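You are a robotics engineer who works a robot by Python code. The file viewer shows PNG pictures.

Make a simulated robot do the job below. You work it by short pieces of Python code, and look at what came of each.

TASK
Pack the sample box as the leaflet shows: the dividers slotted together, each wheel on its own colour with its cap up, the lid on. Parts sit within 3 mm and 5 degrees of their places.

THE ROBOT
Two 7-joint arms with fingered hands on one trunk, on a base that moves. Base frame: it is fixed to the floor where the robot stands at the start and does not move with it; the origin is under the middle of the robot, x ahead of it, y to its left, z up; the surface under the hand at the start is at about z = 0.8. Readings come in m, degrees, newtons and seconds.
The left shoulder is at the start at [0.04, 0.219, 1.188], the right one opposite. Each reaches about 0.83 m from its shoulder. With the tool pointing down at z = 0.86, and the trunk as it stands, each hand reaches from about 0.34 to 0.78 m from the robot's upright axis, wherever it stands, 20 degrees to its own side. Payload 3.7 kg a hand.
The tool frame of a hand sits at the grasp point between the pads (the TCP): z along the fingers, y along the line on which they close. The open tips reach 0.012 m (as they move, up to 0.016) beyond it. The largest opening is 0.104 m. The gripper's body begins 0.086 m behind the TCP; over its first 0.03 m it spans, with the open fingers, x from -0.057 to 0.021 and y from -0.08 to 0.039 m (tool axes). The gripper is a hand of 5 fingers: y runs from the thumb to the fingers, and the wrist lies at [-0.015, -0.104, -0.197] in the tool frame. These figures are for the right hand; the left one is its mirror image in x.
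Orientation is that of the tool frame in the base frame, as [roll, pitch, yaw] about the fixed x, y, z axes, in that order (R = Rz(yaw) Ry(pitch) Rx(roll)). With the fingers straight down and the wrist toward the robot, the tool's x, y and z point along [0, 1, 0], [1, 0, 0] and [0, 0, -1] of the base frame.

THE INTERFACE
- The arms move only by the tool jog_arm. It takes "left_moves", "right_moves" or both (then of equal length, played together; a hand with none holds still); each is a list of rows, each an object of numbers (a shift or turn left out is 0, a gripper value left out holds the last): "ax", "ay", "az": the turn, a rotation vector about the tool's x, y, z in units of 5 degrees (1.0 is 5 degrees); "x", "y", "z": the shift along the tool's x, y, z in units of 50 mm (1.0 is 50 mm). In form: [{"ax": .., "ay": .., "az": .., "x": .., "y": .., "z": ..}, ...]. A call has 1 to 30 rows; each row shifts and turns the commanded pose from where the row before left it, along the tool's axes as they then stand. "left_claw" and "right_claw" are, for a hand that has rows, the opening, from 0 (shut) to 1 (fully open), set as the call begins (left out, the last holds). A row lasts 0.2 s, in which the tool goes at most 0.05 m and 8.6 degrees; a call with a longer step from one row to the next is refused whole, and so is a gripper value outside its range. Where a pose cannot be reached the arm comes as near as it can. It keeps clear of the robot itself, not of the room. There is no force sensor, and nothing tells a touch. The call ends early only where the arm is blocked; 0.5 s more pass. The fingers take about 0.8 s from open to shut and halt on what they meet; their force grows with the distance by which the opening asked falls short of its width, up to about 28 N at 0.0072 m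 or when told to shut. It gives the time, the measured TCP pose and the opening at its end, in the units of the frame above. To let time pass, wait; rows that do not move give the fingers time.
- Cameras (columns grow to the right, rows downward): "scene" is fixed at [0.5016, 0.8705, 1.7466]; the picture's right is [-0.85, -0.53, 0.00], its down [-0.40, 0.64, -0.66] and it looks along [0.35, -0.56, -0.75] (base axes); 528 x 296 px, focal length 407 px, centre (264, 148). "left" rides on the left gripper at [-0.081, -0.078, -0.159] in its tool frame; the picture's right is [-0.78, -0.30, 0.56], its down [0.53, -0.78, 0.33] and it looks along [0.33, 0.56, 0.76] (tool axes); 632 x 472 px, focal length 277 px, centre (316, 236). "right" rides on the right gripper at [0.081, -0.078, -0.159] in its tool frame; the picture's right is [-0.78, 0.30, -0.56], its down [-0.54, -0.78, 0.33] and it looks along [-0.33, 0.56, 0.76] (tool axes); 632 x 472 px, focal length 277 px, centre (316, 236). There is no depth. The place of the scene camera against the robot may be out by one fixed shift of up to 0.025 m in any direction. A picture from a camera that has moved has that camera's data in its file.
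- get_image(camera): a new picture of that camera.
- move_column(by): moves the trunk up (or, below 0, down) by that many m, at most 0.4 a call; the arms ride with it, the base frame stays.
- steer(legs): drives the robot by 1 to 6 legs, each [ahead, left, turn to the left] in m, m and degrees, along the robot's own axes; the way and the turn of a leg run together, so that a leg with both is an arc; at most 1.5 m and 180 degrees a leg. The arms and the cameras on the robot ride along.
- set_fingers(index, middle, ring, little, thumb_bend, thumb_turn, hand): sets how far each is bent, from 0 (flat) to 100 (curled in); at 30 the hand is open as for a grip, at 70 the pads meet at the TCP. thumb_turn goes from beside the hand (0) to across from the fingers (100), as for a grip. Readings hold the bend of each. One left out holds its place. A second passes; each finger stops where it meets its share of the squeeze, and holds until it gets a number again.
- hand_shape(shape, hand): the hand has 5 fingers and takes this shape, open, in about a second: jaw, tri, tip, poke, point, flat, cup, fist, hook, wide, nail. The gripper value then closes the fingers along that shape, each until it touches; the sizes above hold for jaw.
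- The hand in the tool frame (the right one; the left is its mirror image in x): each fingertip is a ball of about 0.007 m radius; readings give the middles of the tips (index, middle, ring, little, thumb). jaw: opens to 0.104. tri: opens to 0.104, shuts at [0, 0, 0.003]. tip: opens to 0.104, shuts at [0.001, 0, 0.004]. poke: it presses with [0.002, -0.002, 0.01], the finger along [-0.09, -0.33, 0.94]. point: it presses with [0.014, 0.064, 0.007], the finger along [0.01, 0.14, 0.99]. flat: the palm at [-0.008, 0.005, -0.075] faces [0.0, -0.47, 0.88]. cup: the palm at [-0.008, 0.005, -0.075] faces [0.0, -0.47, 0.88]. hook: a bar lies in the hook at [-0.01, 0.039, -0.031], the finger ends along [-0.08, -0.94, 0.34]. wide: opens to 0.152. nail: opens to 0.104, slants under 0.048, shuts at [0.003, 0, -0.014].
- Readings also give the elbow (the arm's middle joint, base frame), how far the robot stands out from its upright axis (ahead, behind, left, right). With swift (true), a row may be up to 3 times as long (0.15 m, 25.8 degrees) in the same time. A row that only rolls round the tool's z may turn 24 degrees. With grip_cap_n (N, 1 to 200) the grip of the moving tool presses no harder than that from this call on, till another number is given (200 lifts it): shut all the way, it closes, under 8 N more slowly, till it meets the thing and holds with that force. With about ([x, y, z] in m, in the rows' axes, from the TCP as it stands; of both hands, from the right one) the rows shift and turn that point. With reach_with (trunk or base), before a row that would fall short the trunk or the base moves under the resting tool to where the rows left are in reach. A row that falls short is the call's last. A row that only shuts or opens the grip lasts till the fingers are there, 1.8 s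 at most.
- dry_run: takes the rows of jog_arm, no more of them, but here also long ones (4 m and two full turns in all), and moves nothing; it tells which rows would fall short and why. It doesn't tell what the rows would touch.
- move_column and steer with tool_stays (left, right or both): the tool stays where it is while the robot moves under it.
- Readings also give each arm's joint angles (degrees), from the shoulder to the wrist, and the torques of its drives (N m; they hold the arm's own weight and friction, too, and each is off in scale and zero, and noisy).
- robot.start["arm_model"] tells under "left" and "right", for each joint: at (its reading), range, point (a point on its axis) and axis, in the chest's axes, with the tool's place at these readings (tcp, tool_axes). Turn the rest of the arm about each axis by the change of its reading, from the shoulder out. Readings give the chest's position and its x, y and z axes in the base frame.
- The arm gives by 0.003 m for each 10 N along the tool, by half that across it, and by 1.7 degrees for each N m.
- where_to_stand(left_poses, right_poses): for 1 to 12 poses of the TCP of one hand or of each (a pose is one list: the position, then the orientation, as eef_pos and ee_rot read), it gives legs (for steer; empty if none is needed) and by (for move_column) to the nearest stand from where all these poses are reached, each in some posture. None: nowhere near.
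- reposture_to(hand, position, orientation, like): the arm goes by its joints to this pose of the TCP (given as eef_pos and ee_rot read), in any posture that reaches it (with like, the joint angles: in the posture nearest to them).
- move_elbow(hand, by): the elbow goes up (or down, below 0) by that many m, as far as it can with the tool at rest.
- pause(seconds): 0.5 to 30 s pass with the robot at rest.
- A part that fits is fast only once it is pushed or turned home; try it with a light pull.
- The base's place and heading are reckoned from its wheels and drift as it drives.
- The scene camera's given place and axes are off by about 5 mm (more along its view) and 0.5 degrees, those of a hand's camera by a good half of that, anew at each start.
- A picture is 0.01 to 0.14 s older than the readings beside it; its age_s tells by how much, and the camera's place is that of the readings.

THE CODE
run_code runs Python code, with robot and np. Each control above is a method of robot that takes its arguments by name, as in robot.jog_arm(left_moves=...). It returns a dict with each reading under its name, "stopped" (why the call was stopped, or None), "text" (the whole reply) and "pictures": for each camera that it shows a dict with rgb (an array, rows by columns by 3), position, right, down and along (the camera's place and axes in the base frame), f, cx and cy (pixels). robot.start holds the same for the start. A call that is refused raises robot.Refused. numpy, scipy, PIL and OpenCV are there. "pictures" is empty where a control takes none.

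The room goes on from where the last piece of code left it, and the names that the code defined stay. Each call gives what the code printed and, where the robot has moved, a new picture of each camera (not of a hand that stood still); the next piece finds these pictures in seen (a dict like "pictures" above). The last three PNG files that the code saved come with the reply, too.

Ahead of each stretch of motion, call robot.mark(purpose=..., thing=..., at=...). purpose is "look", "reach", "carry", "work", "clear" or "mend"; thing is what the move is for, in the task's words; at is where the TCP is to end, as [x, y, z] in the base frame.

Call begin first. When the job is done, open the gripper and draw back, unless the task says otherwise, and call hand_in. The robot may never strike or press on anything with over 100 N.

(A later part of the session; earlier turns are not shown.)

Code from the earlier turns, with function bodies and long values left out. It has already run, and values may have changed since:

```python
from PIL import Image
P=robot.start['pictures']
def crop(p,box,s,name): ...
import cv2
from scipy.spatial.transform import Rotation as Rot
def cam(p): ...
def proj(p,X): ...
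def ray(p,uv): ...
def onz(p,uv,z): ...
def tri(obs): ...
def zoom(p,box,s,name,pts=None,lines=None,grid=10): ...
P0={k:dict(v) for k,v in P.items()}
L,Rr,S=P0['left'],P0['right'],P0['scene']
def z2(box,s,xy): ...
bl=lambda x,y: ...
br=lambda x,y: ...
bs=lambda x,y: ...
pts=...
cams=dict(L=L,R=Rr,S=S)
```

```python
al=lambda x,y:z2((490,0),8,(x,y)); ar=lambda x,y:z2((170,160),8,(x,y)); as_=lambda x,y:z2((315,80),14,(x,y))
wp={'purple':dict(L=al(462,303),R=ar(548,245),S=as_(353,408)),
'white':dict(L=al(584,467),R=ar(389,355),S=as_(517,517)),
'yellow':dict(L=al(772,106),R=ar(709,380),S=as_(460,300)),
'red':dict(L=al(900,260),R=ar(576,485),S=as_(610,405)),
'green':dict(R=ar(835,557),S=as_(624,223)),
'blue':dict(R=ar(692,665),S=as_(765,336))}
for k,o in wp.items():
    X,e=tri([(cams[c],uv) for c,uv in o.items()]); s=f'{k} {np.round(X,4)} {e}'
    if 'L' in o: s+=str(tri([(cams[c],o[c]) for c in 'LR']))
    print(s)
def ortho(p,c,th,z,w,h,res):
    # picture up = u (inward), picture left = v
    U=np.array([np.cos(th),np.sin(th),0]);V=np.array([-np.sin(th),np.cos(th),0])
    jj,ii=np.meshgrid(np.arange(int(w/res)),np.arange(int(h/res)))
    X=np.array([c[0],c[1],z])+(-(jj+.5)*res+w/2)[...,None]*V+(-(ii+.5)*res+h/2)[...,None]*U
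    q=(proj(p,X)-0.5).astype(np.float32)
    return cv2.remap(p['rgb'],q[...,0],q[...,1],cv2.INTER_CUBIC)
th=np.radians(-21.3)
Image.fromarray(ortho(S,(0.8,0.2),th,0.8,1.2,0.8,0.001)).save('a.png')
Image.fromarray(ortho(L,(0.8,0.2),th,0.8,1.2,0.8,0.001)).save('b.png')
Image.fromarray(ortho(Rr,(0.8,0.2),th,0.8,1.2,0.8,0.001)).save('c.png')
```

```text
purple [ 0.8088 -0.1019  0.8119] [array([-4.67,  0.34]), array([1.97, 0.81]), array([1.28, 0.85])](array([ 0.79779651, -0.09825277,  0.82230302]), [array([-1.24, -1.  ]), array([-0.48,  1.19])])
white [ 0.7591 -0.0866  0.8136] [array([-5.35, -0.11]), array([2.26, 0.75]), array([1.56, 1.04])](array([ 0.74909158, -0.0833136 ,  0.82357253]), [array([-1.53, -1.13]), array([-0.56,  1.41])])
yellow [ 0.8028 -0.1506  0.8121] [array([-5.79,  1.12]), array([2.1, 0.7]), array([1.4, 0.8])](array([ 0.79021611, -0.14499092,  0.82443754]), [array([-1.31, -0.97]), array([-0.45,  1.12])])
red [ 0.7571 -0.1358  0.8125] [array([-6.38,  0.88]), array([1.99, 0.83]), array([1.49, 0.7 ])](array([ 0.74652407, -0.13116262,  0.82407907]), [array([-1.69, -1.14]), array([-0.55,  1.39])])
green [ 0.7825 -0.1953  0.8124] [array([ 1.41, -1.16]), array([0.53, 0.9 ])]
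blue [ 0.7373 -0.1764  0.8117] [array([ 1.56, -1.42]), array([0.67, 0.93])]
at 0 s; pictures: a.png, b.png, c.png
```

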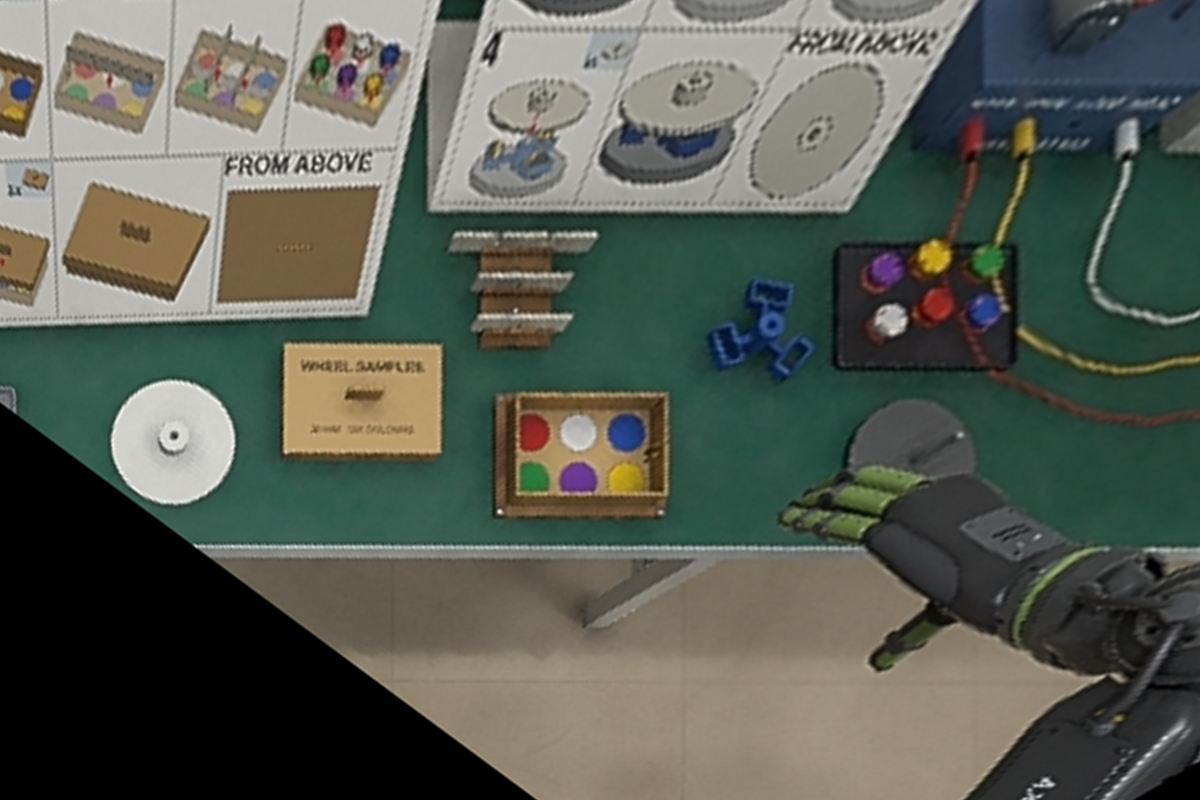

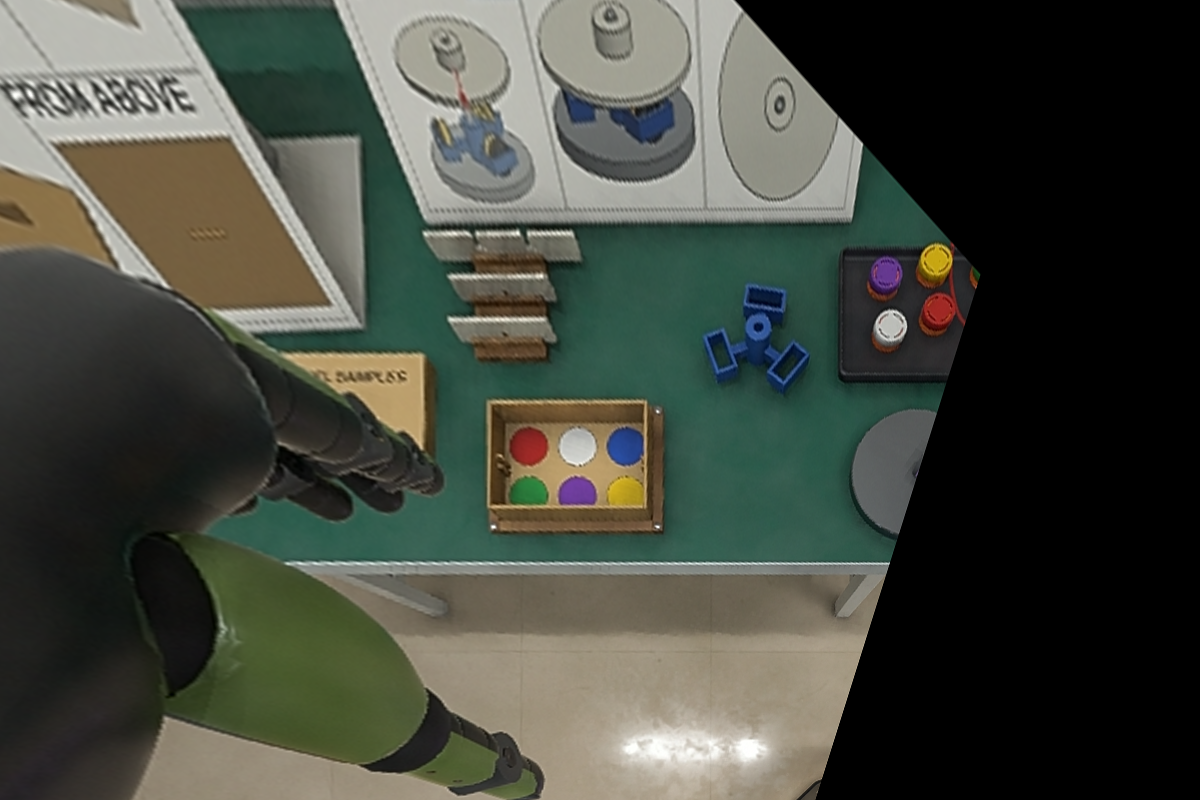

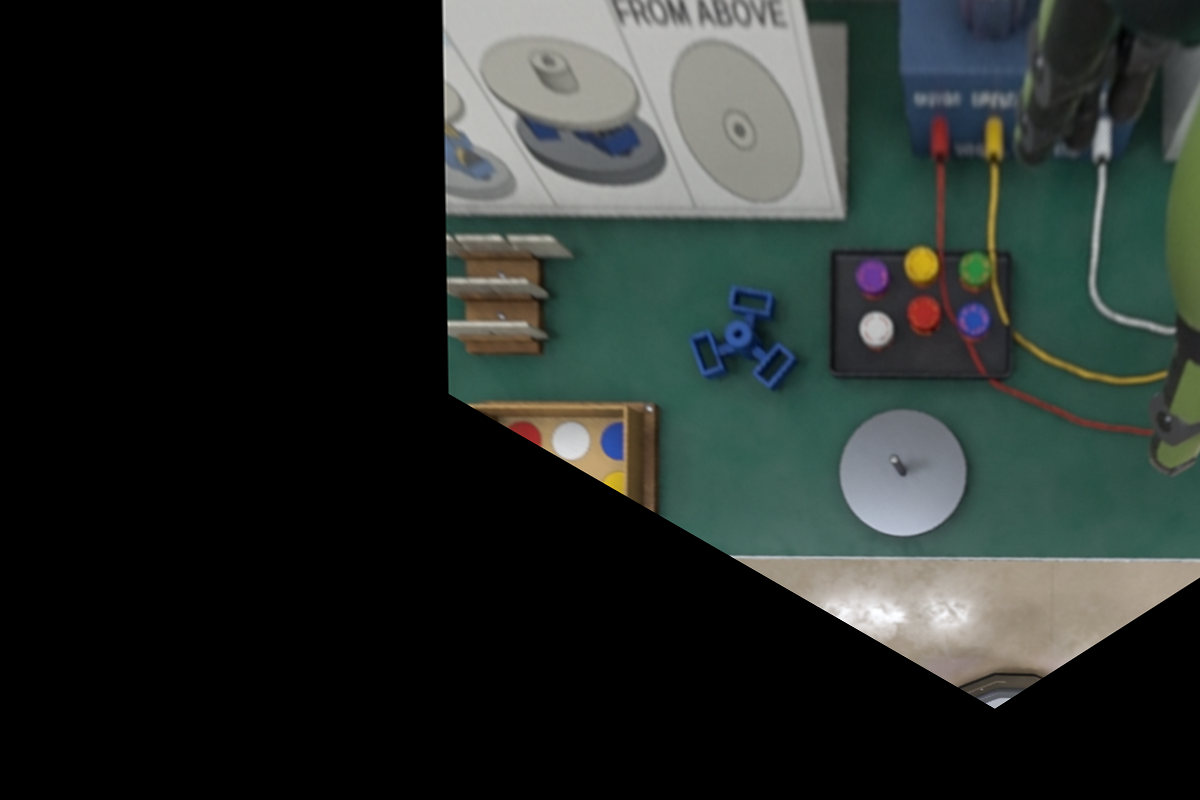

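```python
from scipy.optimize import least_squares
AM=robot.start['arm_model']
def fk(hand,q):
    m=AM[hand]; R=np.eye(3); t=np.zeros(3); pts=[]
    for i in range(7):
        a=np.array(m['axis'][i]);a=a/np.linalg.norm(a);p=np.array(m['point'][i])
        pts.append(R@p+t)
        Ri=Rot.from_rotvec(a*np.radians(q[i]-m['at'][i])).as_matrix()
        t=R@(p-Ri@p)+t; R=R@Ri
    return R@np.array(m['tcp'])+t, R@np.array(m['tool_axes']).T, pts
def Rdown(yaw):  # tool y along heading 'yaw' (deg), z down
    a=np.radians(yaw); y=np.array([np.cos(a),np.sin(a),0]); z=np.array([0,0,-1.]); return np.stack([np.cross(y,z),y,z],1)
def ik(hand,p,R,q0=None):
    m=AM[hand]; q0=np.array(m['at'] if q0 is None else q0); lo,hi=np.array(m['range']).T
    def f(q):
        t,Rq,_=fk(hand,q); return np.r_[(t-p)*1000,Rot.from_matrix(Rq@R.T).as_rotvec()*300,(q-q0)*0.003]
    r=least_squares(f,np.clip(q0,lo+3.1,hi-3.1),bounds=(lo+3,hi-3)); return r.x,np.linalg.norm(r.fun[:6])
TH=np.radians(-21.3); U=np.array([np.cos(TH),np.sin(TH),0]);V=np.array([-np.sin(TH),np.cos(TH),0])
uv=lambda X:np.round([X@U,X@V,X[2]],4)
print('legs',uv(onz(L,(596,245),0)),uv(onz(L,(313,286),0)),uv(onz(S,(352,231),0)))
b=onz(S,(216,160),0.8); print(uv(b))
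c,d=ray(S,(179,67)); t=(b@V-c@V)/(d@V); print('leaflet top',uv(c+t*d))
b=onz(S,(216,194),0.8); print(uv(b))
c,d=ray(S,(175,97)); t=(b@V-c@V)/(d@V); print('leaflet2 top',uv(c+t*d))
print('base edge',[uv(onz(Rr,q,0.25)) for q in [(0,425),(45,437),(68,465)]])
for ur,vr in [(0.14,0.40),(0.14,0.45)]:
    print(ur,vr)
    for hand,u,v,yaw in [('left',.815,.567,0),('left',.603,.5,0),('left',.603,.477,-90),('left',.603,.523,-90),('left',.663,.715,0),('right',.8,.1,45),('right',.74,.2,45),('right',.58,.545,45),('right',.58,.455,45),('right',.8,.1,-45),('right',.58,.545,-45),('left',.8,.1,-45),('left',.58,.545,-45)]:
        q,e=ik(hand,np.array([u-ur-.007,v-vr,0.82-1.188]),Rdown(yaw)); print(hand,u,v,yaw,np.round(q),round(e,1))
```

```text
legs [0.6806 0.0394 0.    ] [0.6837 1.1805 0.    ] [ 0.6972  0.0585 -0.    ]
[0.8648 0.645  0.8   ]
leaflet top [1.0122 0.645  1.056 ]
[0.7594 0.711  0.8   ]
leaflet2 top [0.9136 0.711  1.0525]
base edge [array([0.2644, 0.1403, 0.25  ]), array([0.2977, 0.0543, 0.25  ]), array([ 0.2913, -0.0321,  0.25  ])]
0.14 0.4
left 0.815 0.567 0 [ 64.  22. -73.  57.  42. -53.  42.] 0.0
left 0.603 0.5 0 [ 50.  36. -77. 112.  21. -80.  75.] 0.0
left 0.603 0.477 -90 [ 50.  34. -63.  88.  85. -66. -50.] 0.0
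left 0.603 0.523 -90 [ 48.  39. -59.  88.  89. -67. -56.] 0.0
left 0.663 0.715 0 [ 50.  61. -70.  99.  41. -51.  50.] 0.0
right 0.8 0.1 45 [  97.   36. -144.   74.  -92.    3. -169.] 93.4
right 0.74 0.2 45 [  97.   34. -138.   81.  -90.   10. -169.] 39.4
right 0.58 0.545 45 [  66.    5.  -94.   88. -141.   57. -130.] 0.0
right 0.58 0.455 45 [  65.   21.  -92.  101. -141.   55. -134.] 0.0
right 0.8 0.1 -45 [  70.   28.  -85.   55. -140.   69.  -95.] 0.0
right 0.58 0.545 -45 [  61.  -20.  -90.   62. -149.  107.  -56.] 11.3
left 0.8 0.1 -45 [ 70. -20. -90.  30.  65. -32.  13.] 112.6
left 0.58 0.545 -45 [ 52.  54. -76. 112.  53. -46.  17.] 0.0
0.14 0.45
left 0.815 0.567 0 [ 65.  16. -74.  55.  40. -54.  46.] 0.0
left 0.603 0.5 0 [ 52.  27. -79. 108.  20. -84.  78.] 0.0
left 0.603 0.477 -90 [ 53.  27. -66.  86.  82. -64. -45.] 0.0
left 0.603 0.523 -90 [ 51.  33. -63.  88.  85. -65. -50.] 0.0
left 0.663 0.715 0 [ 50.  55. -70. 102.  36. -57.  55.] 0.0
right 0.8 0.1 45 [  97.   40. -144.   74.  -96.    2. -169.] 108.6
right 0.74 0.2 45 [ 100.   37. -144.   83.  -91.    5. -169.] 53.3
right 0.58 0.545 45 [  65.   14.  -93.   96. -142.   57. -132.] 0.0
right 0.58 0.455 45 [  64.   30.  -92.  106. -140.   53. -137.] 0.0
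right 0.8 0.1 -45 [  70.   32.  -85.   54. -138.   65. -100.] 0.0
right 0.58 0.545 -45 [  64.  -13.  -93.   71. -144.  109.  -53.] 0.0
left 0.8 0.1 -45 [ 70. -20. -90.  34.  59. -31.  20.] 146.5
left 0.58 0.545 -45 [ 52.  46. -77. 112.  46. -51.  24.] 0.0
at 0 s; pictures: none, as the robot has not moved
```

```python
tgt=0.14*U+0.385*V
d=tgt[:2]-np.array([-0.003,0.0006]); a=TH
Vm=np.array([[np.sin(a)/a,-(1-np.cos(a))/a],[(1-np.cos(a))/a,np.sin(a)/a]])
leg=np.linalg.solve(Vm,d); print(leg)
robot.mark(purpose='reach',thing='long divider',at=[0.963,0.231,0.83])
r=robot.steer(legs=[[float(leg[0]),float(leg[1]),-21.3]])
print(r['text'])
```

```text
[0.21302368 0.35449748]
time: 3.2
left_eef_pos: [0.8476, 0.39, 1.0729]
left_ee_rot: [-180.0, 0.1, 69.6]
left_finger_gap: 0.1036
left_shape: jaw
left_bend: [30.0, 30.0, 30.0, 30.0, 30.0, 97.0]
left_fingertips: [[-0.0062, 0.0583, 0.003], [0.0113, 0.0597, 0.0036], [0.0284, 0.0597, -0.0002], [0.0429, 0.0576, -0.0188], [0.0003, -0.0586, 0.0025]]
left_joint angles: [78.3, 58.9, -58.8, 110.0, 64.1, -86.3, 45.3]
left_joint torques: [14.64, 1.46, 5.4, -0.22, -0.66, 0.51, 0.03]
left_elbow: [0.6403, 0.6876, 1.1598]
right_eef_pos: [0.7474, -0.0374, 1.106]
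right_ee_rot: [-179.8, 0.1, 69.5]
right_finger_gap: 0.1037
right_shape: jaw
right_bend: [30.0, 30.0, 30.0, 30.0, 30.0, 97.0]
right_fingertips: [[0.0059, 0.0578, 0.0029], [-0.0112, 0.0589, 0.0036], [-0.027, 0.0592, 0.0004], [-0.0431, 0.0572, -0.0187], [0.0004, -0.0596, 0.0024]]
right_joint angles: [94.3, 38.9, -74.2, 95.4, -115.4, 86.7, -126.2]
right_joint torques: [17.06, -0.32, 7.78, 0.13, -0.59, -0.32, 0.01]
right_elbow: [0.4085, -0.1665, 1.2101]
trunk travel left (down, up): [-0.425, 0.046]
robot x, y, heading: [0.2698, 0.3146, -20.3]
stands out: [0.646, 0.325, 0.559, 0.475]
chest position: [0.2736, 0.3134, 1.1881]
chest axes: [[0.937, -0.3494, -0.0027], [0.3494, 0.937, -0.0007], [0.0028, -0.0003, 1.0]]
at 3 s; pictures: scene, right, left
```

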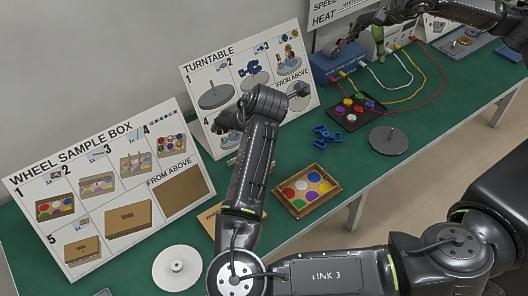

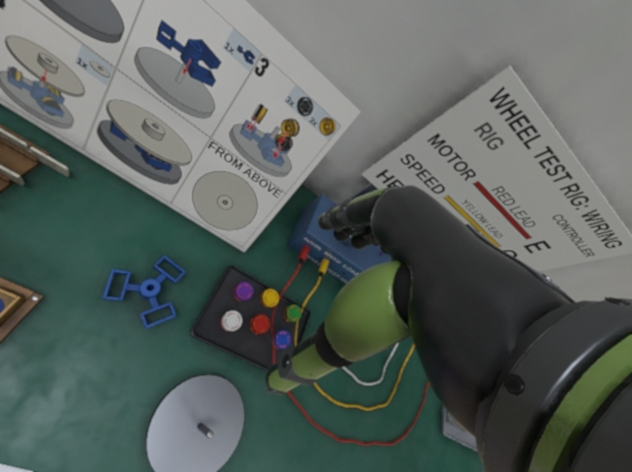

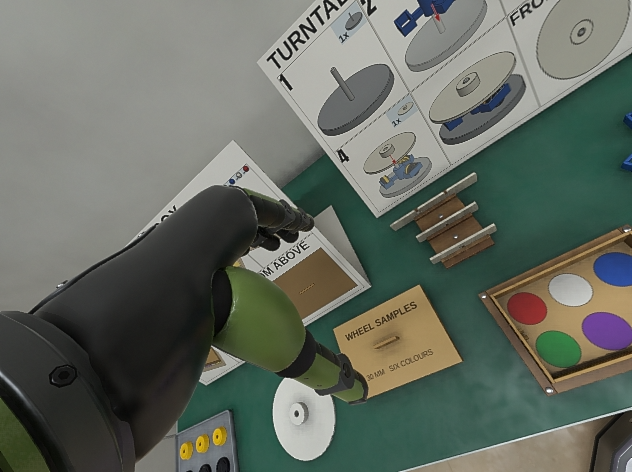

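```python
import pickle
VIEWS={}
def keep(name,hand,r,p=None):
    p=dict(p if p is not None else seen[hand]); p['hand']=hand
    if hand!='scene':
        p['tcp']=np.array(r[hand+'_eef_pos']); p['rot']=np.array(r[hand+'_ee_rot']); p['tips']=np.array(r[hand+'_fingertips']); p['gap']=r[hand+'_finger_gap']
    VIEWS[name]=p; return p
keep('L0','left',robot.start,P0['left']);keep('R0','right',robot.start,P0['right']);keep('S0','scene',r,P0['scene'])
L1=keep('L1','left',r);R1=keep('R1','right',r);S1=keep('S1','scene',r)
print({k:v for k,v in L1.items() if k!='rgb'})
zoom(L1,(380,160,510,280),9,'a.png')
zoom(L1,(470,215,632,405),6,'b.png')
zoom(L1,(320,275,480,410),7,'c.png')
```

```text
{'position': array([0.7463, 0.3426, 1.2325]), 'right': array([-0.5499, -0.6245, -0.5546]), 'down': array([-0.5426,  0.7719, -0.3313]), 'along': array([ 0.6349,  0.1187, -0.7634]), 'f': 277.3, 'cx': 316.0, 'cy': 236.0, 'age_s': 0.094, 'hand': 'left', 'tcp': array([0.8476, 0.39  , 1.0729]), 'rot': array([-1.80e+02,  1.00e-01,  6.96e+01]), 'tips': array([[-0.0062,  0.0583,  0.003 ],
       [ 0.0113,  0.0597,  0.0036],
       [ 0.0284,  0.0597, -0.0002],
       [ 0.0429,  0.0576, -0.0188],
       [ 0.0003, -0.0586,  0.0025]]), 'gap': 0.1036}
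at 3 s; pictures: a.png, b.png, c.png
```

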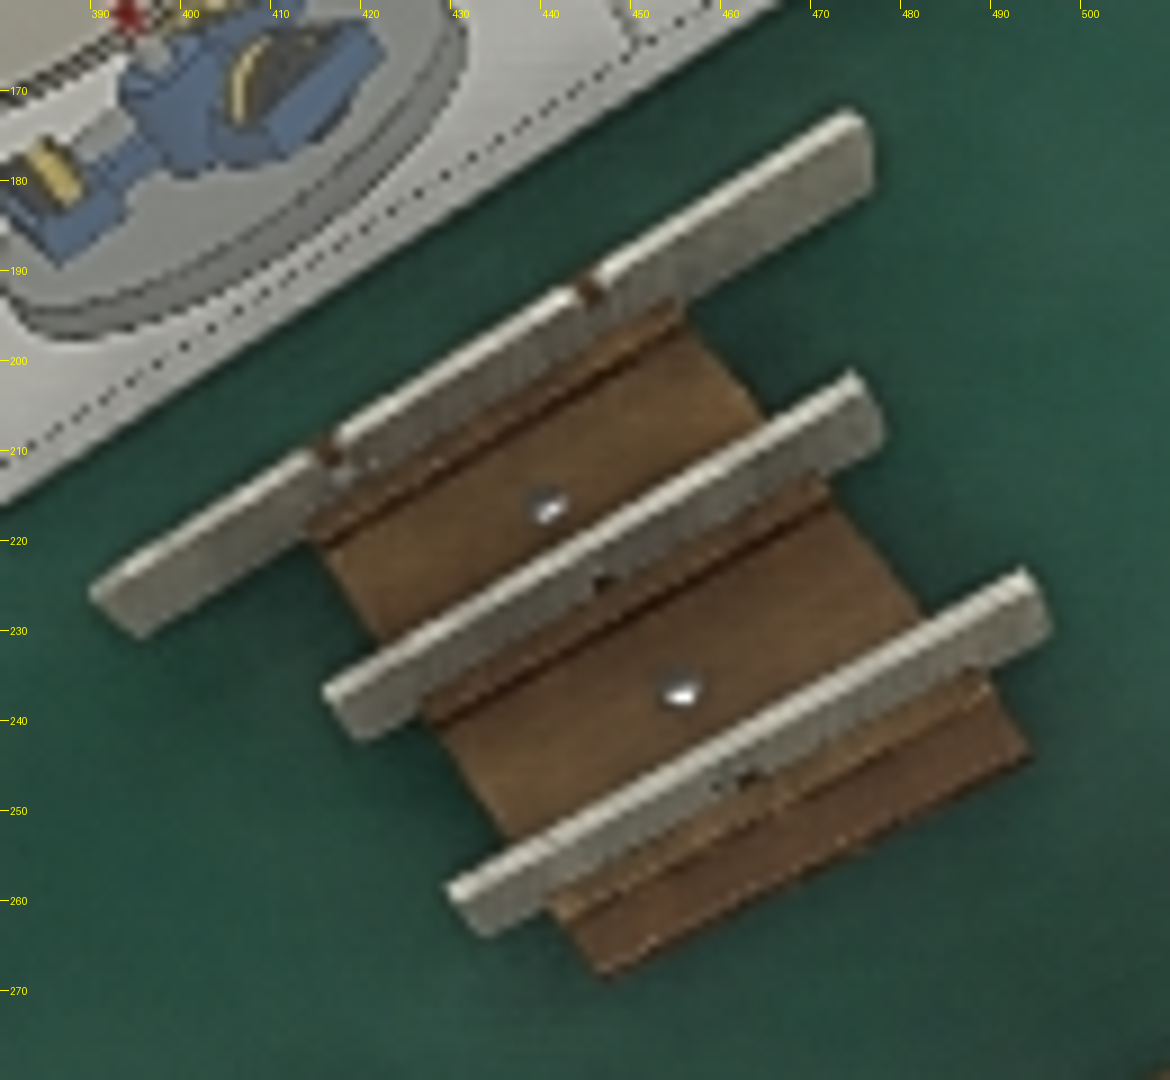

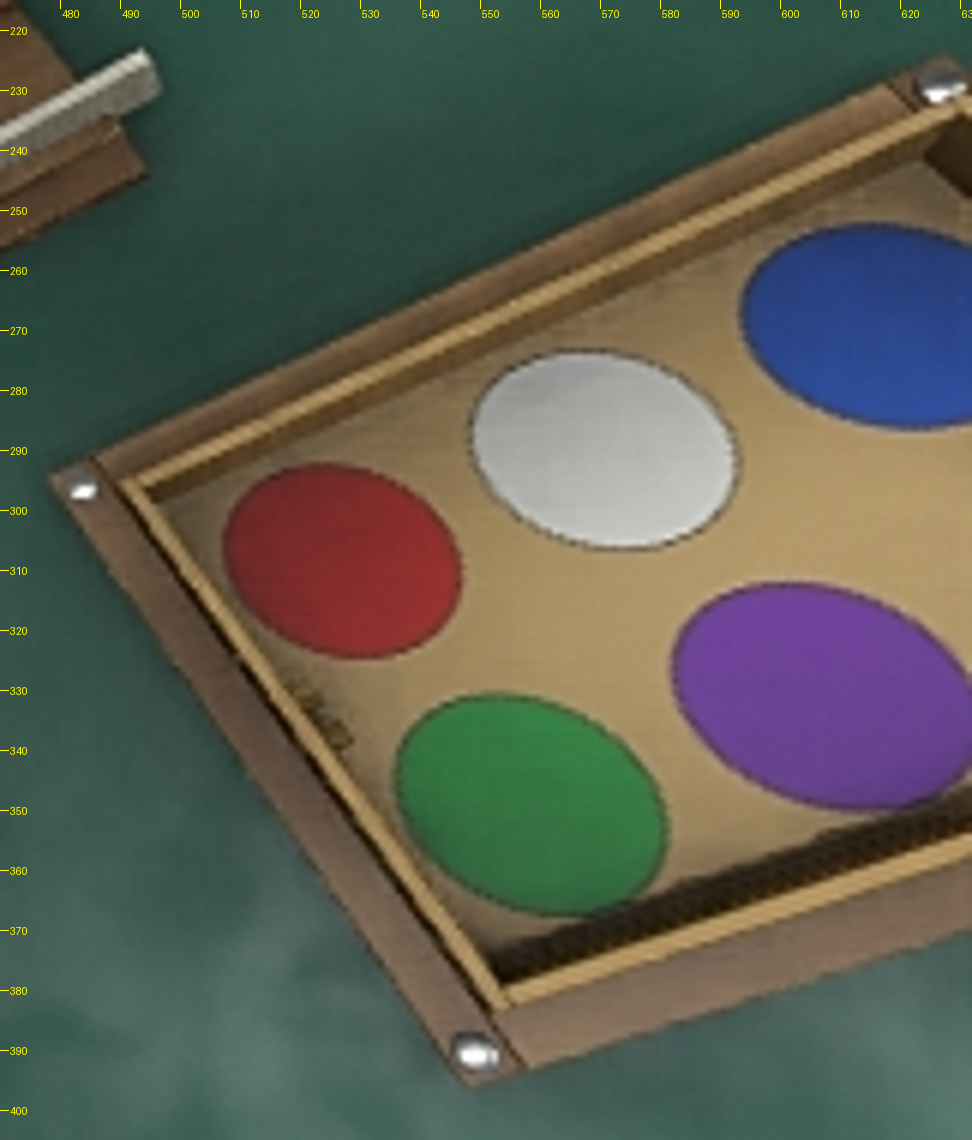

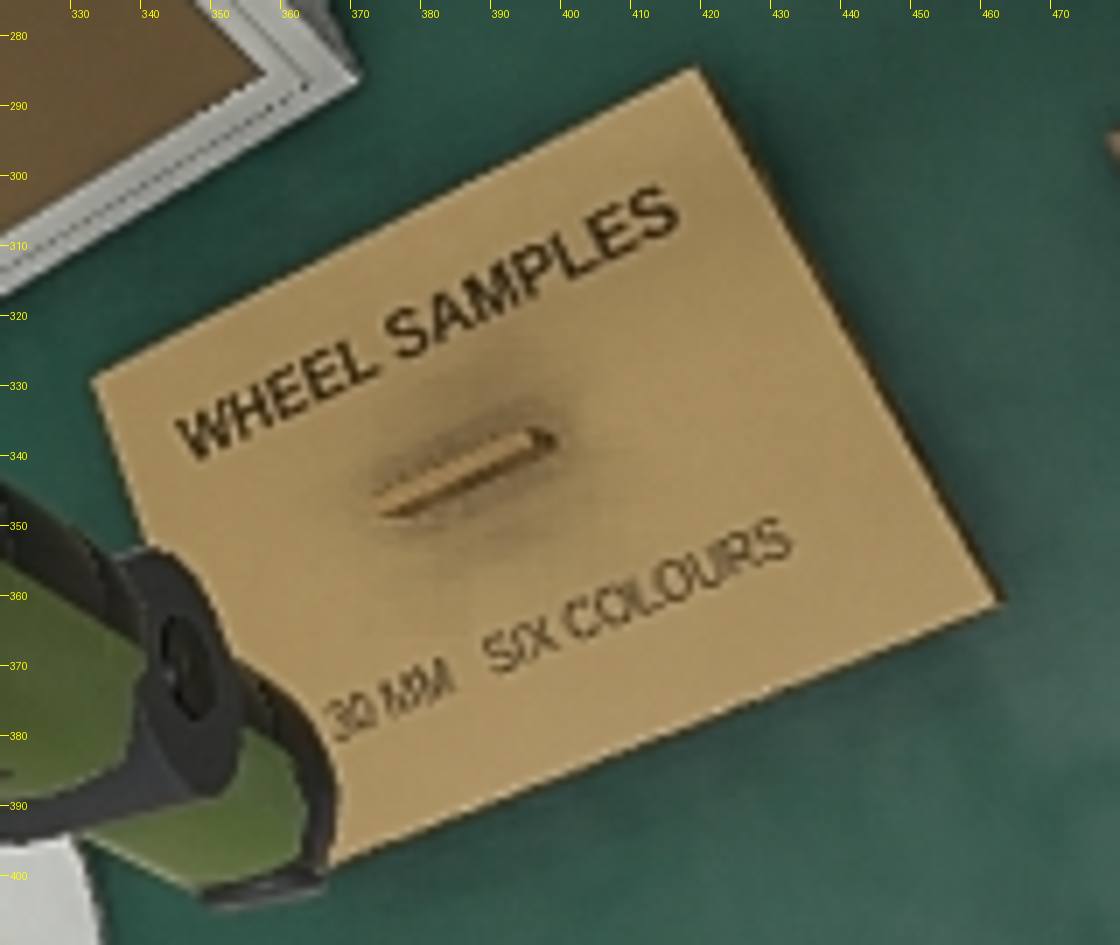

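```python
OBS={}  # point -> {view:uv}
def add(view,box,s,**k):
    for n,xy in k.items(): OBS.setdefault(n,{})[view]=z2(box,s,xy)
for k,o in list(pts.items())+[('w_'+a,b) for a,b in wp.items()]:
    for c,q in o.items(): OBS.setdefault(k,{})[c+'0']=q
add('L1',(380,160),9,long_r=(856,117),long_l=(94,597),s1_r=(856,377),s1_l=(326,691),s2_r=(1027,574),s2_l=(449,891))
add('L1',(470,215),6,screw_blue=(940,84),screw_green=(475,1052),rim_red=(120,485),rim_green=(503,1011),white=(603,447),screw_red=(83,488))
add('L1',(320,275),7,lid_c=(697,66),lid_d=(1001,603),lid_b=(91,383))
add('S0',(220,130),10,lid_d=(470,847),screw_red=(522,607))
add('S0',(185,60),5,lid_b=(57,783))
zoom(R1,(180,255,320,385),8,'a.png')
zoom(R1,(0,115,130,350),5,'b.png')
zoom(R1,(90,245,200,335),10,'c.png')
```

```text
at 3 s; pictures: a.png, b.png, c.png
```

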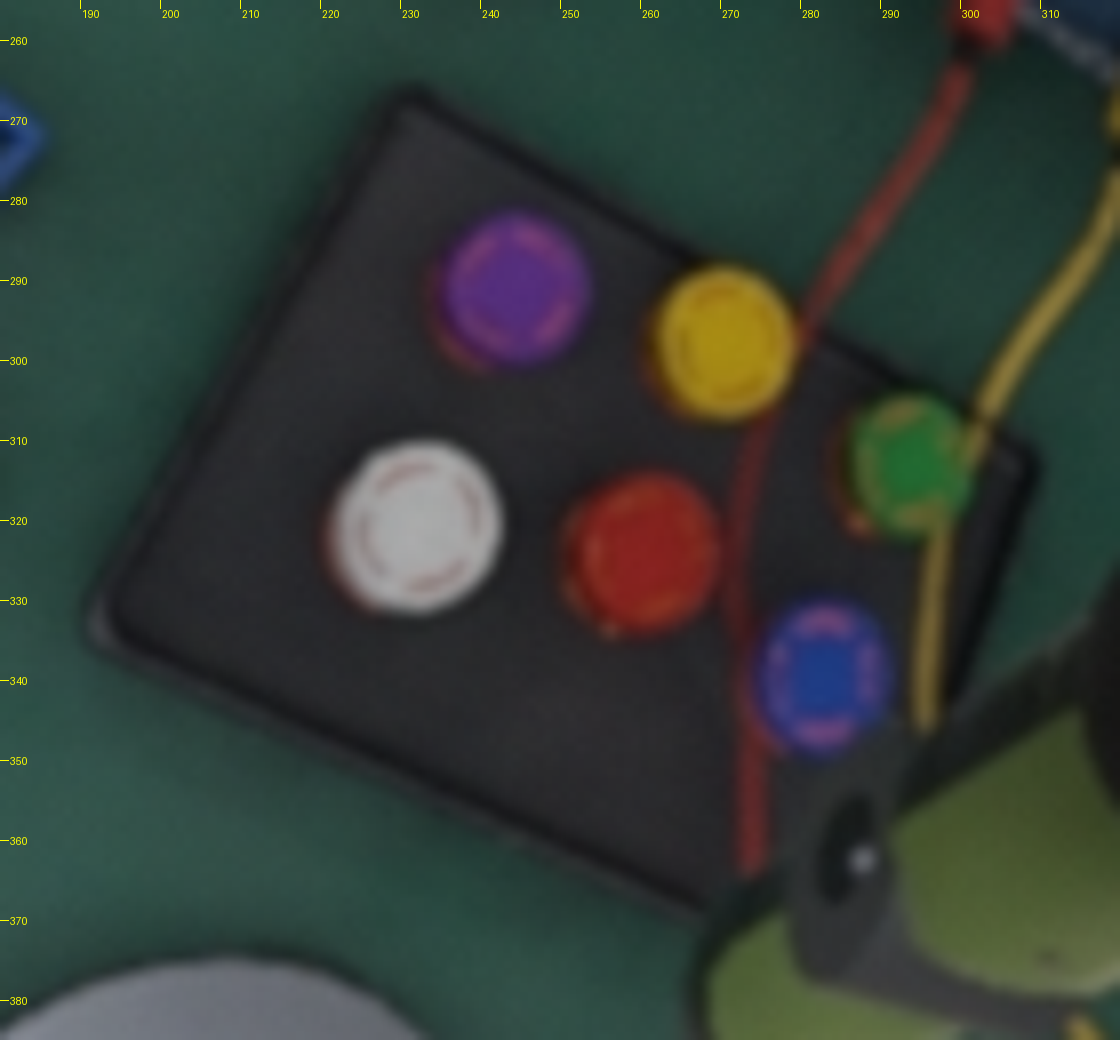

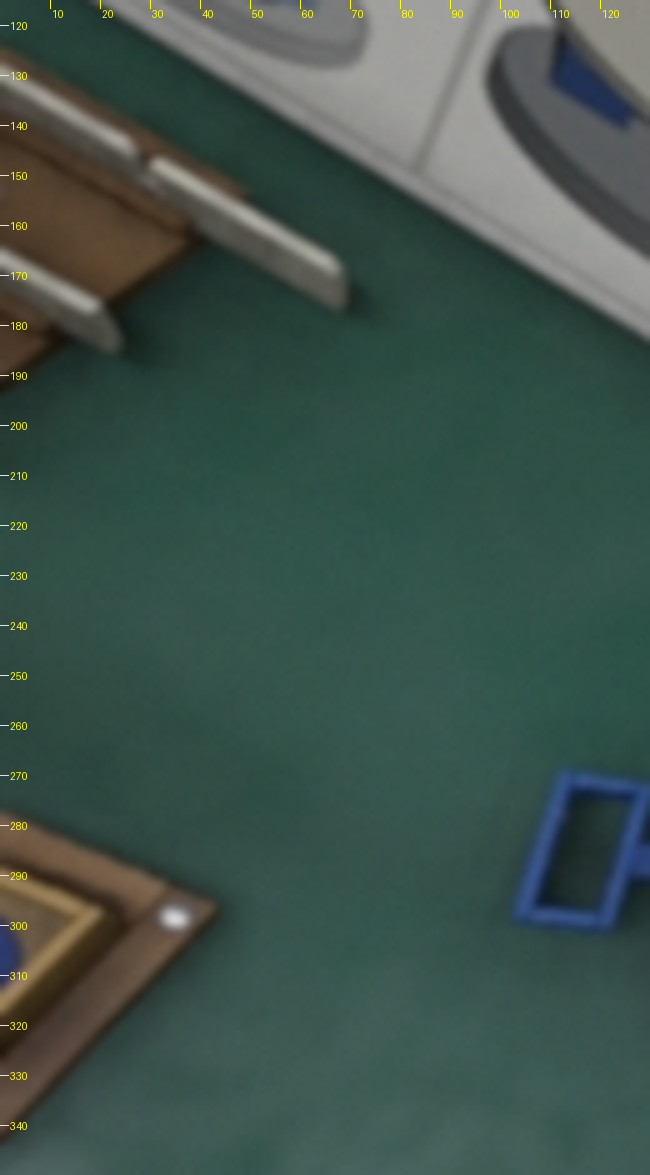

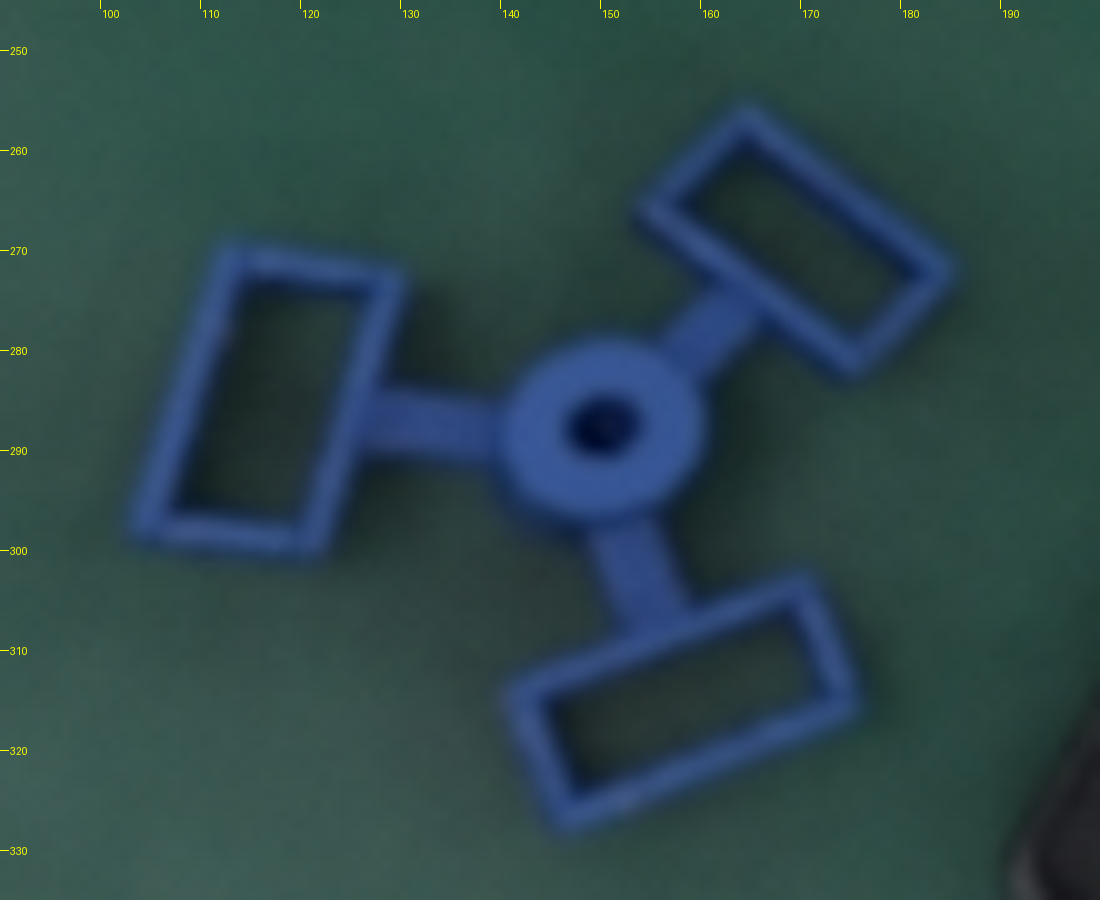

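```python
add('R1',(180,255),8,w_purple=(518,287),w_yellow=(727,340),w_green=(914,464),w_white=(421,524),w_red=(650,551),w_blue=(826,675))
add('R1',(0,115),5,long_r=(341,266),s1_r=(102,306),screw_blue=(175,915),rim_blue=(105,912))
add('R1',(90,245),10,hub=(604,427)); add('R0',(0,0),7,hub=(1154,1004)); add('S0',(315,80),14,hub=(154,752))
def corr(p,m,base=None):
    c,R,f,cx,cy=cam(p)
    c=c+m[:3]@R; R=Rot.from_rotvec(m[3:6]).as_matrix()@R
    if base is not None:
        Rz=Rot.from_rotvec([0,0,base[2]]).as_matrix(); o=np.array([0.8,0.2,0])
        c=Rz@(c-o)+o+np.array([base[0],base[1],0]); R=R@Rz.T
    q=dict(p); q.update(position=c,right=R[0],down=R[1],along=R[2]); return q
def bundle(verbose=True):
    names=[n for n,o in OBS.items() if len(o)>=2]
    X0=np.array([tri([(VIEWS[v],q) for v,q in OBS[n].items()])[0] for n in names])
    def unpack(x): return dict(left=x[0:6],right=x[6:12],scene=x[12:18]),x[18:21],x[21:].reshape(-1,3)
    def cv(v,M,b):
        p=VIEWS[v]; return corr(p,M[p['hand']],b if v in('L0','R0','S0','S1') or p['hand']=='scene' else None)
    def f(x):
        M,b,X=unpack(x); C={v:cam(cv(v,M,b)) for v in VIEWS}; res=[]
        for n,Xi in zip(names,X):
            for v,q in OBS[n].items():
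                c,R,ff,cx,cy=C[v]; t=R@(Xi-c); res+=[(cx+ff*t[0]/t[2]-q[0])/0.35,(cy+ff*t[1]/t[2]-q[1])/0.35]
        pr=np.r_[x[0:3]/.002,x[3:6]/.004,x[6:9]/.002,x[9:12]/.004,x[12:15]/.015,x[15:18]/.008,x[18:20]/.01,x[20]/.02]
        return np.r_[res,pr]
    s=least_squares(f,np.r_[np.zeros(21),X0.ravel()],loss='soft_l1',f_scale=2,x_scale=0.001)
    M,b,X=unpack(s.x); sd=np.sqrt(np.diag(np.linalg.inv(s.jac.T@s.jac)))
    if verbose:
        for k in M: print(k,np.round(M[k][:3]*1000,1),np.round(np.degrees(M[k][3:]),2))
        print('base',np.round(b[:2]*1000,1),np.degrees(b[2]),'rms',np.sqrt(np.mean(s.fun[:-21]**2))*.35)
        for i,n in enumerate(names): print(n,np.round(X[i],4),uv(X[i]),np.round(sd[21+3*i:24+3*i]*1000,1),{v:np.round(proj(cv(v,M,b),X[i])-q,1).tolist() for v,q in OBS[n].items()})
    return M,b,dict(zip(names,X))
M,BB,PT=bundle()
```

```text
left [ 1.3 -2.2  3.6] [ 0.35  0.43 -0.13]
right [-0.5  0.8 -4.7] [ 0.43 -0.16  0.25]
scene [ -1.7  -0.8 -38.9] [0.55 0.   0.22]
base [-9.   3.1] 0.6525688196107451 rms 0.23862578085374525
screw_blue [0.7603 0.1581 0.8002] [0.6509 0.4235 0.8002] [2.1 2.2 5.8] {'L0': [-0.3, 0.1], 'R0': [0.2, -0.6], 'L1': [0.1, 0.5], 'R1': [0.4, 0.2]}
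screw_yel [0.6522 0.198  0.8015] [0.5357 0.4214 0.8015] [2.3 2.2 6. ] {'L0': [0.0, 0.2], 'S0': [-0.2, -0.3]}
screw_green [0.7104 0.3512 0.7998] [0.5343 0.5852 0.7998] [2.1 2.7 5.7] {'L0': [-0.0, 0.2], 'S0': [0.0, -0.1], 'L1': [-0.0, -0.0]}
rim_blue [0.7571 0.1659 0.8218] [0.6451 0.4296 0.8218] [2.1 2.1 5.6] {'L0': [-0.1, -0.2], 'R0': [0.0, 0.1], 'S0': [-0.0, 0.2], 'R1': [-0.1, 0.0]}
rim_red [0.8096 0.3072 0.8208] [0.6427 0.5803 0.8208] [2.3 2.5 5.6] {'L0': [-0.3, 0.3], 'S0': [-0.4, 0.1], 'L1': [0.2, -0.2]}
rim_green [0.7138 0.3418 0.8221] [0.5409 0.5778 0.8221] [2.  2.6 5.5] {'L0': [-0.4, 0.6], 'S0': [0.4, 0.0], 'L1': [0.0, -0.4]}
rim_yel [0.6617 0.2016 0.822 ] [0.5432 0.4282 0.822 ] [2.2 2.2 5.8] {'L0': [0.0, 0.1], 'S0': [-0.1, -0.2]}
white [0.7587 0.2451 0.7958] [0.6179 0.504  0.7958] [2.1 2.2 5.8] {'L0': [-0.2, 0.1], 'R0': [-0.2, 0.2], 'S0': [0.2, -0.1], 'L1': [-0.1, -0.3]}
long_r [0.9312 0.1755 0.8195] [0.8039 0.5017 0.8195] [3.3 2.2 5.6] {'L0': [0.2, 0.1], 'R0': [0.2, 0.6], 'S0': [-0.1, -0.3], 'L1': [-0.2, -0.6], 'R1': [-1.3, 0.1]}
long_l [0.9808 0.3097 0.8194] [0.8013 0.6448 0.8194] [3.8 2.6 5.8] {'L0': [-0.4, 0.4], 'S0': [-0.2, 0.2], 'L1': [0.3, -0.5]}
s1_r [0.9023 0.2131 0.8202] [0.7632 0.5263 0.8202] [3.  2.2 5.6] {'L0': [0.4, -0.4], 'R0': [0.3, 0.4], 'S0': [-0.2, -0.0], 'L1': [-0.1, -0.3], 'R1': [-0.9, 0.1]}
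s1_l [0.9343 0.3005 0.8202] [0.7613 0.6194 0.8202] [3.3 2.5 5.7] {'L0': [0.0, -0.1], 'S0': [-0.1, -0.1], 'L1': [0.0, 0.1]}
s2_r [0.8631 0.2274 0.8204] [0.7216 0.5254 0.8204] [2.7 2.2 5.6] {'L0': [-0.1, 0.3], 'R0': [0.3, -0.2], 'S0': [-0.1, 0.1], 'L1': [0.2, -0.1]}
s2_l [0.8964 0.3149 0.8199] [0.7207 0.619  0.8199] [3.  2.6 5.6] {'L0': [-0.1, 0.3], 'S0': [-0.1, -0.2], 'L1': [0.1, -0.1]}
lid_c [0.8872 0.3531 0.8079] [0.6983 0.6513 0.8079] [2.9 2.8 5.7] {'L0': [-0.0, -0.1], 'S0': [0.0, 0.1], 'L1': [0.0, -0.0]}
w_purple [ 0.8011 -0.0971  0.8068] [0.7816 0.2005 0.8068] [2.6 3.9 6.1] {'L0': [0.2, 0.1], 'R0': [0.0, -0.2], 'S0': [-0.0, 0.1], 'R1': [-0.0, -0.0]}
w_white [ 0.7506 -0.0822  0.8088] [0.7291 0.1961 0.8088] [2.3 3.8 6. ] {'L0': [-0.0, 0.1], 'R0': [0.2, -0.3], 'S0': [0.0, 0.2], 'R1': [0.2, 0.2]}
w_yellow [ 0.7955 -0.1463  0.807 ] [0.7943 0.1527 0.807 ] [2.6 4.4 6.2] {'L0': [0.2, 0.1], 'R0': [0.1, -0.3], 'S0': [0.0, 0.1], 'R1': [-0.2, -0.1]}
w_red [ 0.7491 -0.1318  0.808 ] [0.7458 0.1493 0.808 ] [2.4 4.3 6.1] {'L0': [0.2, 0.1], 'R0': [0.0, -0.3], 'S0': [-0.1, -0.1], 'R1': [-0.1, -0.1]}
w_green [ 0.7725 -0.195   0.8077] [0.7905 0.0989 0.8077] [2.6 4.9 6.2] {'R0': [0.3, -0.0], 'S0': [0.3, 0.0], 'R1': [-0.3, -0.0]}
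w_blue [ 0.7261 -0.1762  0.8068] [0.7404 0.0996 0.8068] [2.4 4.7 6.2] {'R0': [0.0, -0.1], 'S0': [0.2, 0.1], 'R1': [-0.0, -0.1]}
screw_red [0.8176 0.3111 0.7996] [0.6488 0.5869 0.7996] [2.4 2.5 6.2] {'L1': [-0.1, -0.0], 'S0': [0.4, 0.1]}
lid_d [0.7841 0.3919 0.8087] [0.5882 0.65   0.8087] [2.3 3.  5.9] {'L1': [-0.1, -0.0], 'S0': [0.3, 0.1]}
lid_b [0.9429 0.5033 0.8099] [0.6957 0.8114 0.8099] [3.5 4.1 5.8] {'L1': [-0.0, -0.0], 'S0': [0.0, 0.0]}
hub [0.7849 0.0435 0.8205] [0.7155 0.3256 0.8205] [2.3 2.7 5.8] {'R1': [-0.1, 0.1], 'R0': [0.2, 0.0], 'S0': [-0.0, -0.0]}
at 3 s; pictures: none, as the robot has not moved
```

```python
from scipy.spatial.transform import Slerp
LAST=r
def pose(hand,rr=None):
    rr=rr or LAST
    return np.array(rr[hand+'_eef_pos'],float),Rot.from_euler('xyz',rr[hand+'_ee_rot'],degrees=True).as_matrix()
def W(u,v,z): return u*U+v*V+np.array([0,0,z])
def RT(yaw): return Rdown(np.degrees(TH)+yaw)
def plan(p0,R0,way,vmax=0.04,wmax=7.,blend=0.03,ramp=2.0,n=None):
    Pn=[p0]+[np.array(w[0],float) for w in way]; Rn=[R0]
    for w in way: Rn.append(Rn[-1] if w[1] is None else w[1])
    k=len(Pn)-1; ts=np.linspace(0,k,200*k+1); sl=Slerp(np.arange(k+1),Rot.from_matrix(np.array(Rn)))
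    pp=np.array([np.interp(ts,np.arange(k+1),np.array(Pn)[:,i]) for i in range(3)]).T
    for j in range(1,k):
        la=np.linalg.norm(Pn[j]-Pn[j-1]);lb=np.linalg.norm(Pn[j+1]-Pn[j])
        if min(la,lb)<1e-5: continue
        fa=min(blend/la,.5);fb=min(blend/lb,.5); A=Pn[j]+(Pn[j-1]-Pn[j])*fa; B=Pn[j]+(Pn[j+1]-Pn[j])*fb
        m=(ts>=j-fa)&(ts<=j+fb); t=np.interp(ts[m],[j-fa,j,j+fb],[0,.5,1])[:,None]
        pp[m]=(1-t)**2*A+2*t*(1-t)*Pn[j]+t*t*B
    rr=sl(ts); dp=np.linalg.norm(np.diff(pp,axis=0),axis=1); da=np.degrees((rr[:-1].inv()*rr[1:]).magnitude())
    vm=np.array([w[2] if len(w)>2 else vmax for w in way]); vv=vm[np.minimum(ts[:-1].astype(int),k-1)]
    s=np.r_[0,np.cumsum(np.maximum(dp/vv,da/wmax)+1e-9)]; Sx=s[-1]
    ramp=min(ramp,Sx); N=n or max(1,int(np.ceil(Sx+ramp-1e-6)))
    tt=np.linspace(0,N,2001); vel=np.minimum(1,np.minimum(tt,N-tt)/max(ramp,1e-6))+1e-9; cs=np.r_[0,np.cumsum((vel[1:]+vel[:-1])/2)]; cs*=Sx/cs[-1]
    tk=np.interp(np.interp(np.arange(1,N+1),tt,cs),s,ts); tk[-1]=k
    pk=np.array([np.interp(tk,ts,pp[:,i]) for i in range(3)]).T; Rk=sl(tk).as_matrix()
    rows=[];p,R=p0,R0
    for a,b in zip(pk,Rk):
        d=R.T@(a-p)/0.05; w=np.degrees(Rot.from_matrix(R.T@b).as_rotvec())/5
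        rows.append(dict(x=float(d[0]),y=float(d[1]),z=float(d[2]),ax=float(w[0]),ay=float(w[1]),az=float(w[2]))); p,R=a,b
    return rows
def show(hand,rr=None):
    rr=rr or LAST; p,R=pose(hand,rr)
    print(hand,'t',rr['time'],'uvz',uv(p),'yaw',round(np.degrees(np.arctan2(R[1,1],R[0,1])-TH),2),'zaxis',uv(R[:,2]),'gap',rr[hand+'_finger_gap'],'stopped',rr['stopped'],'chest',rr['chest position'])
    print('  tips',rr[hand+'_fingertips'],'bend',rr[hand+'_bend']); print('  q',rr[hand+'_joint angles'],'tau',rr[hand+'_joint torques'])
def go(hand,way,claw=None,cap=None,start=None,extra=0,**k):
    global LAST
    p0,R0=start or pose(hand); rows=plan(p0,R0,way,**k)+[dict(x=0.)]*extra
    kw={hand+'_moves':rows}
    if claw is not None: kw[hand+'_claw']=claw
    if cap is not None: kw['grip_cap_n']=cap
    LAST=robot.jog_arm(**kw); show(hand); return LAST
def grip(hand,claw,cap=None):
    global LAST
    kw={hand+'_moves':[dict(x=0.)],hand+'_claw':claw}
    if cap is not None: kw['grip_cap_n']=cap
    LAST=robot.jog_arm(**kw); show(hand); return LAST
def snap(name,hand):
    rr=robot.get_image(camera=hand); return keep(name,hand,rr if hand+'_eef_pos' in rr else LAST,rr['pictures'][hand])
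robot.mark(purpose='reach',thing='long divider',at=W(0.80,0.573,0.825).tolist())
LAST=robot.hand_shape(shape='tri',hand='left'); show('left')
go('left',[(W(0.785,0.578,0.915),RT(0))],claw=0.25)
L2=snap('L2','left')
```

```text
left t 4.1 uvz [0.648  0.6709 1.0731] yaw 0.9 zaxis [ 0.     -0.0017 -1.    ] gap 0.1019 stopped None chest [0.2733, 0.3132, 1.1881]
  tips [[-0.008, 0.0579, 0.003], [0.0088, 0.0583, 0.0039], [0.0239, -0.0064, -0.0523], [0.0373, -0.0086, -0.0558], [0.0003, -0.0586, 0.0025]] bend [31.0, 30.0, 93.0, 93.0, 30.0, 97.0]
  q [78.3, 58.9, -58.8, 110.0, 64.1, -86.3, 45.3] tau [14.97, 0.96, 5.19, -0.62, -0.64, 0.6, -0.05]
left t 6.8 uvz [0.787  0.5772 0.9156] yaw 0.3 zaxis [-0.0052 -0.     -1.    ] gap 0.0278 stopped None chest [0.2735, 0.3124, 1.1866]
  tips [[-0.0093, 0.0198, 0.0046], [0.0091, 0.0203, 0.0035], [0.0251, -0.0071, -0.0536], [0.0366, -0.0083, -0.0618], [-0.0002, -0.0211, 0.0033]] bend [60.0, 60.0, 95.0, 96.0, 59.0, 100.0]
  q [69.9, 30.8, -69.3, 74.6, 46.3, -66.6, 43.3] tau [20.17, 1.4, 4.86, 1.49, -0.41, 0.75, -0.03]
at 7 s; pictures: scene, left
```

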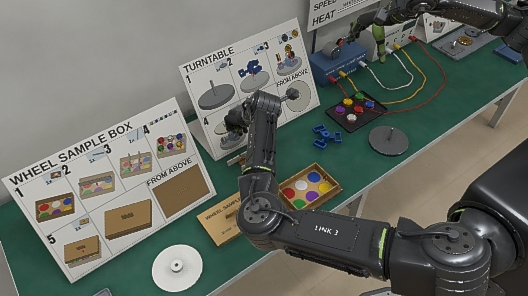

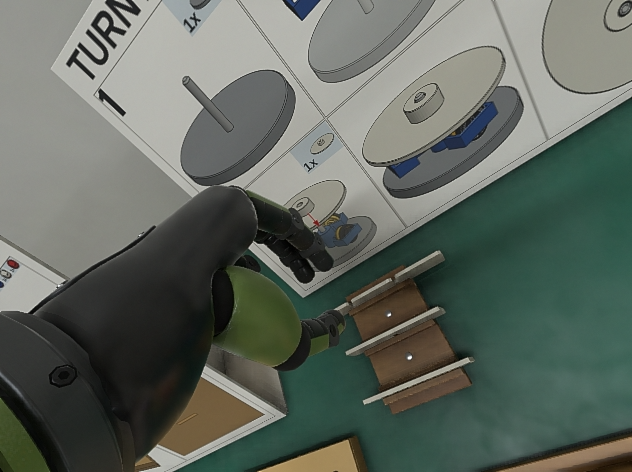

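```python
def mount(p):
    c,R,*_=cam(p); Rt=Rot.from_euler('xyz',p['rot'],degrees=True).as_matrix(); return np.round(Rt.T@(c-p['tcp'])*1000,2),np.round(Rot.from_matrix(R@Rt).as_rotvec(degrees=True),2)
for v in VIEWS:
    if VIEWS[v]['hand']!='scene': print(v,*mount(VIEWS[v]))
print(np.abs(L2['rgb'].astype(int)-seen['left']['rgb']).mean(), L2['position'],seen['left']['position'])
def cvw(v): 
    p=VIEWS[v] if isinstance(v,str) else v
    return corr(p,M[p['hand']],BB if isinstance(v,str) and (v in('L0','R0') or p['hand']=='scene') else None)
def tipsW(p):
    Rt=Rot.from_euler('xyz',p['rot'],degrees=True).as_matrix(); return p['tips']@Rt.T+p['tcp']
zoom(cvw('L2'),(325,235,485,425),6,'a.png',pts=[PT[n] for n in PT])
zoom(cvw('L2'),(250,190,370,380),6,'b.png',pts=list(tipsW(L2)))
zoom(cvw('L2'),(240,400,632,472),3,'c.png',pts=[PT[n] for n in PT])
```

```text
L0 [ -80.98  -79.28 -160.42] [ 38.53  38.46 143.68]
R0 [  80.9   -77.88 -158.76] [  38.62  -38.65 -143.66]
L1 [ -80.02  -78.42 -159.46] [ 38.54  38.29 143.64]
R1 [  78.95  -77.05 -159.07] [  38.53  -38.58 -143.57]
L2 [ -80.32  -79.47 -159.09] [ 38.54  38.54 143.64]
4.9136674890939 [0.8407 0.2051 1.0751] [0.8407 0.2051 1.0751]
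at 7 s; pictures: a.png, b.png, c.png
```

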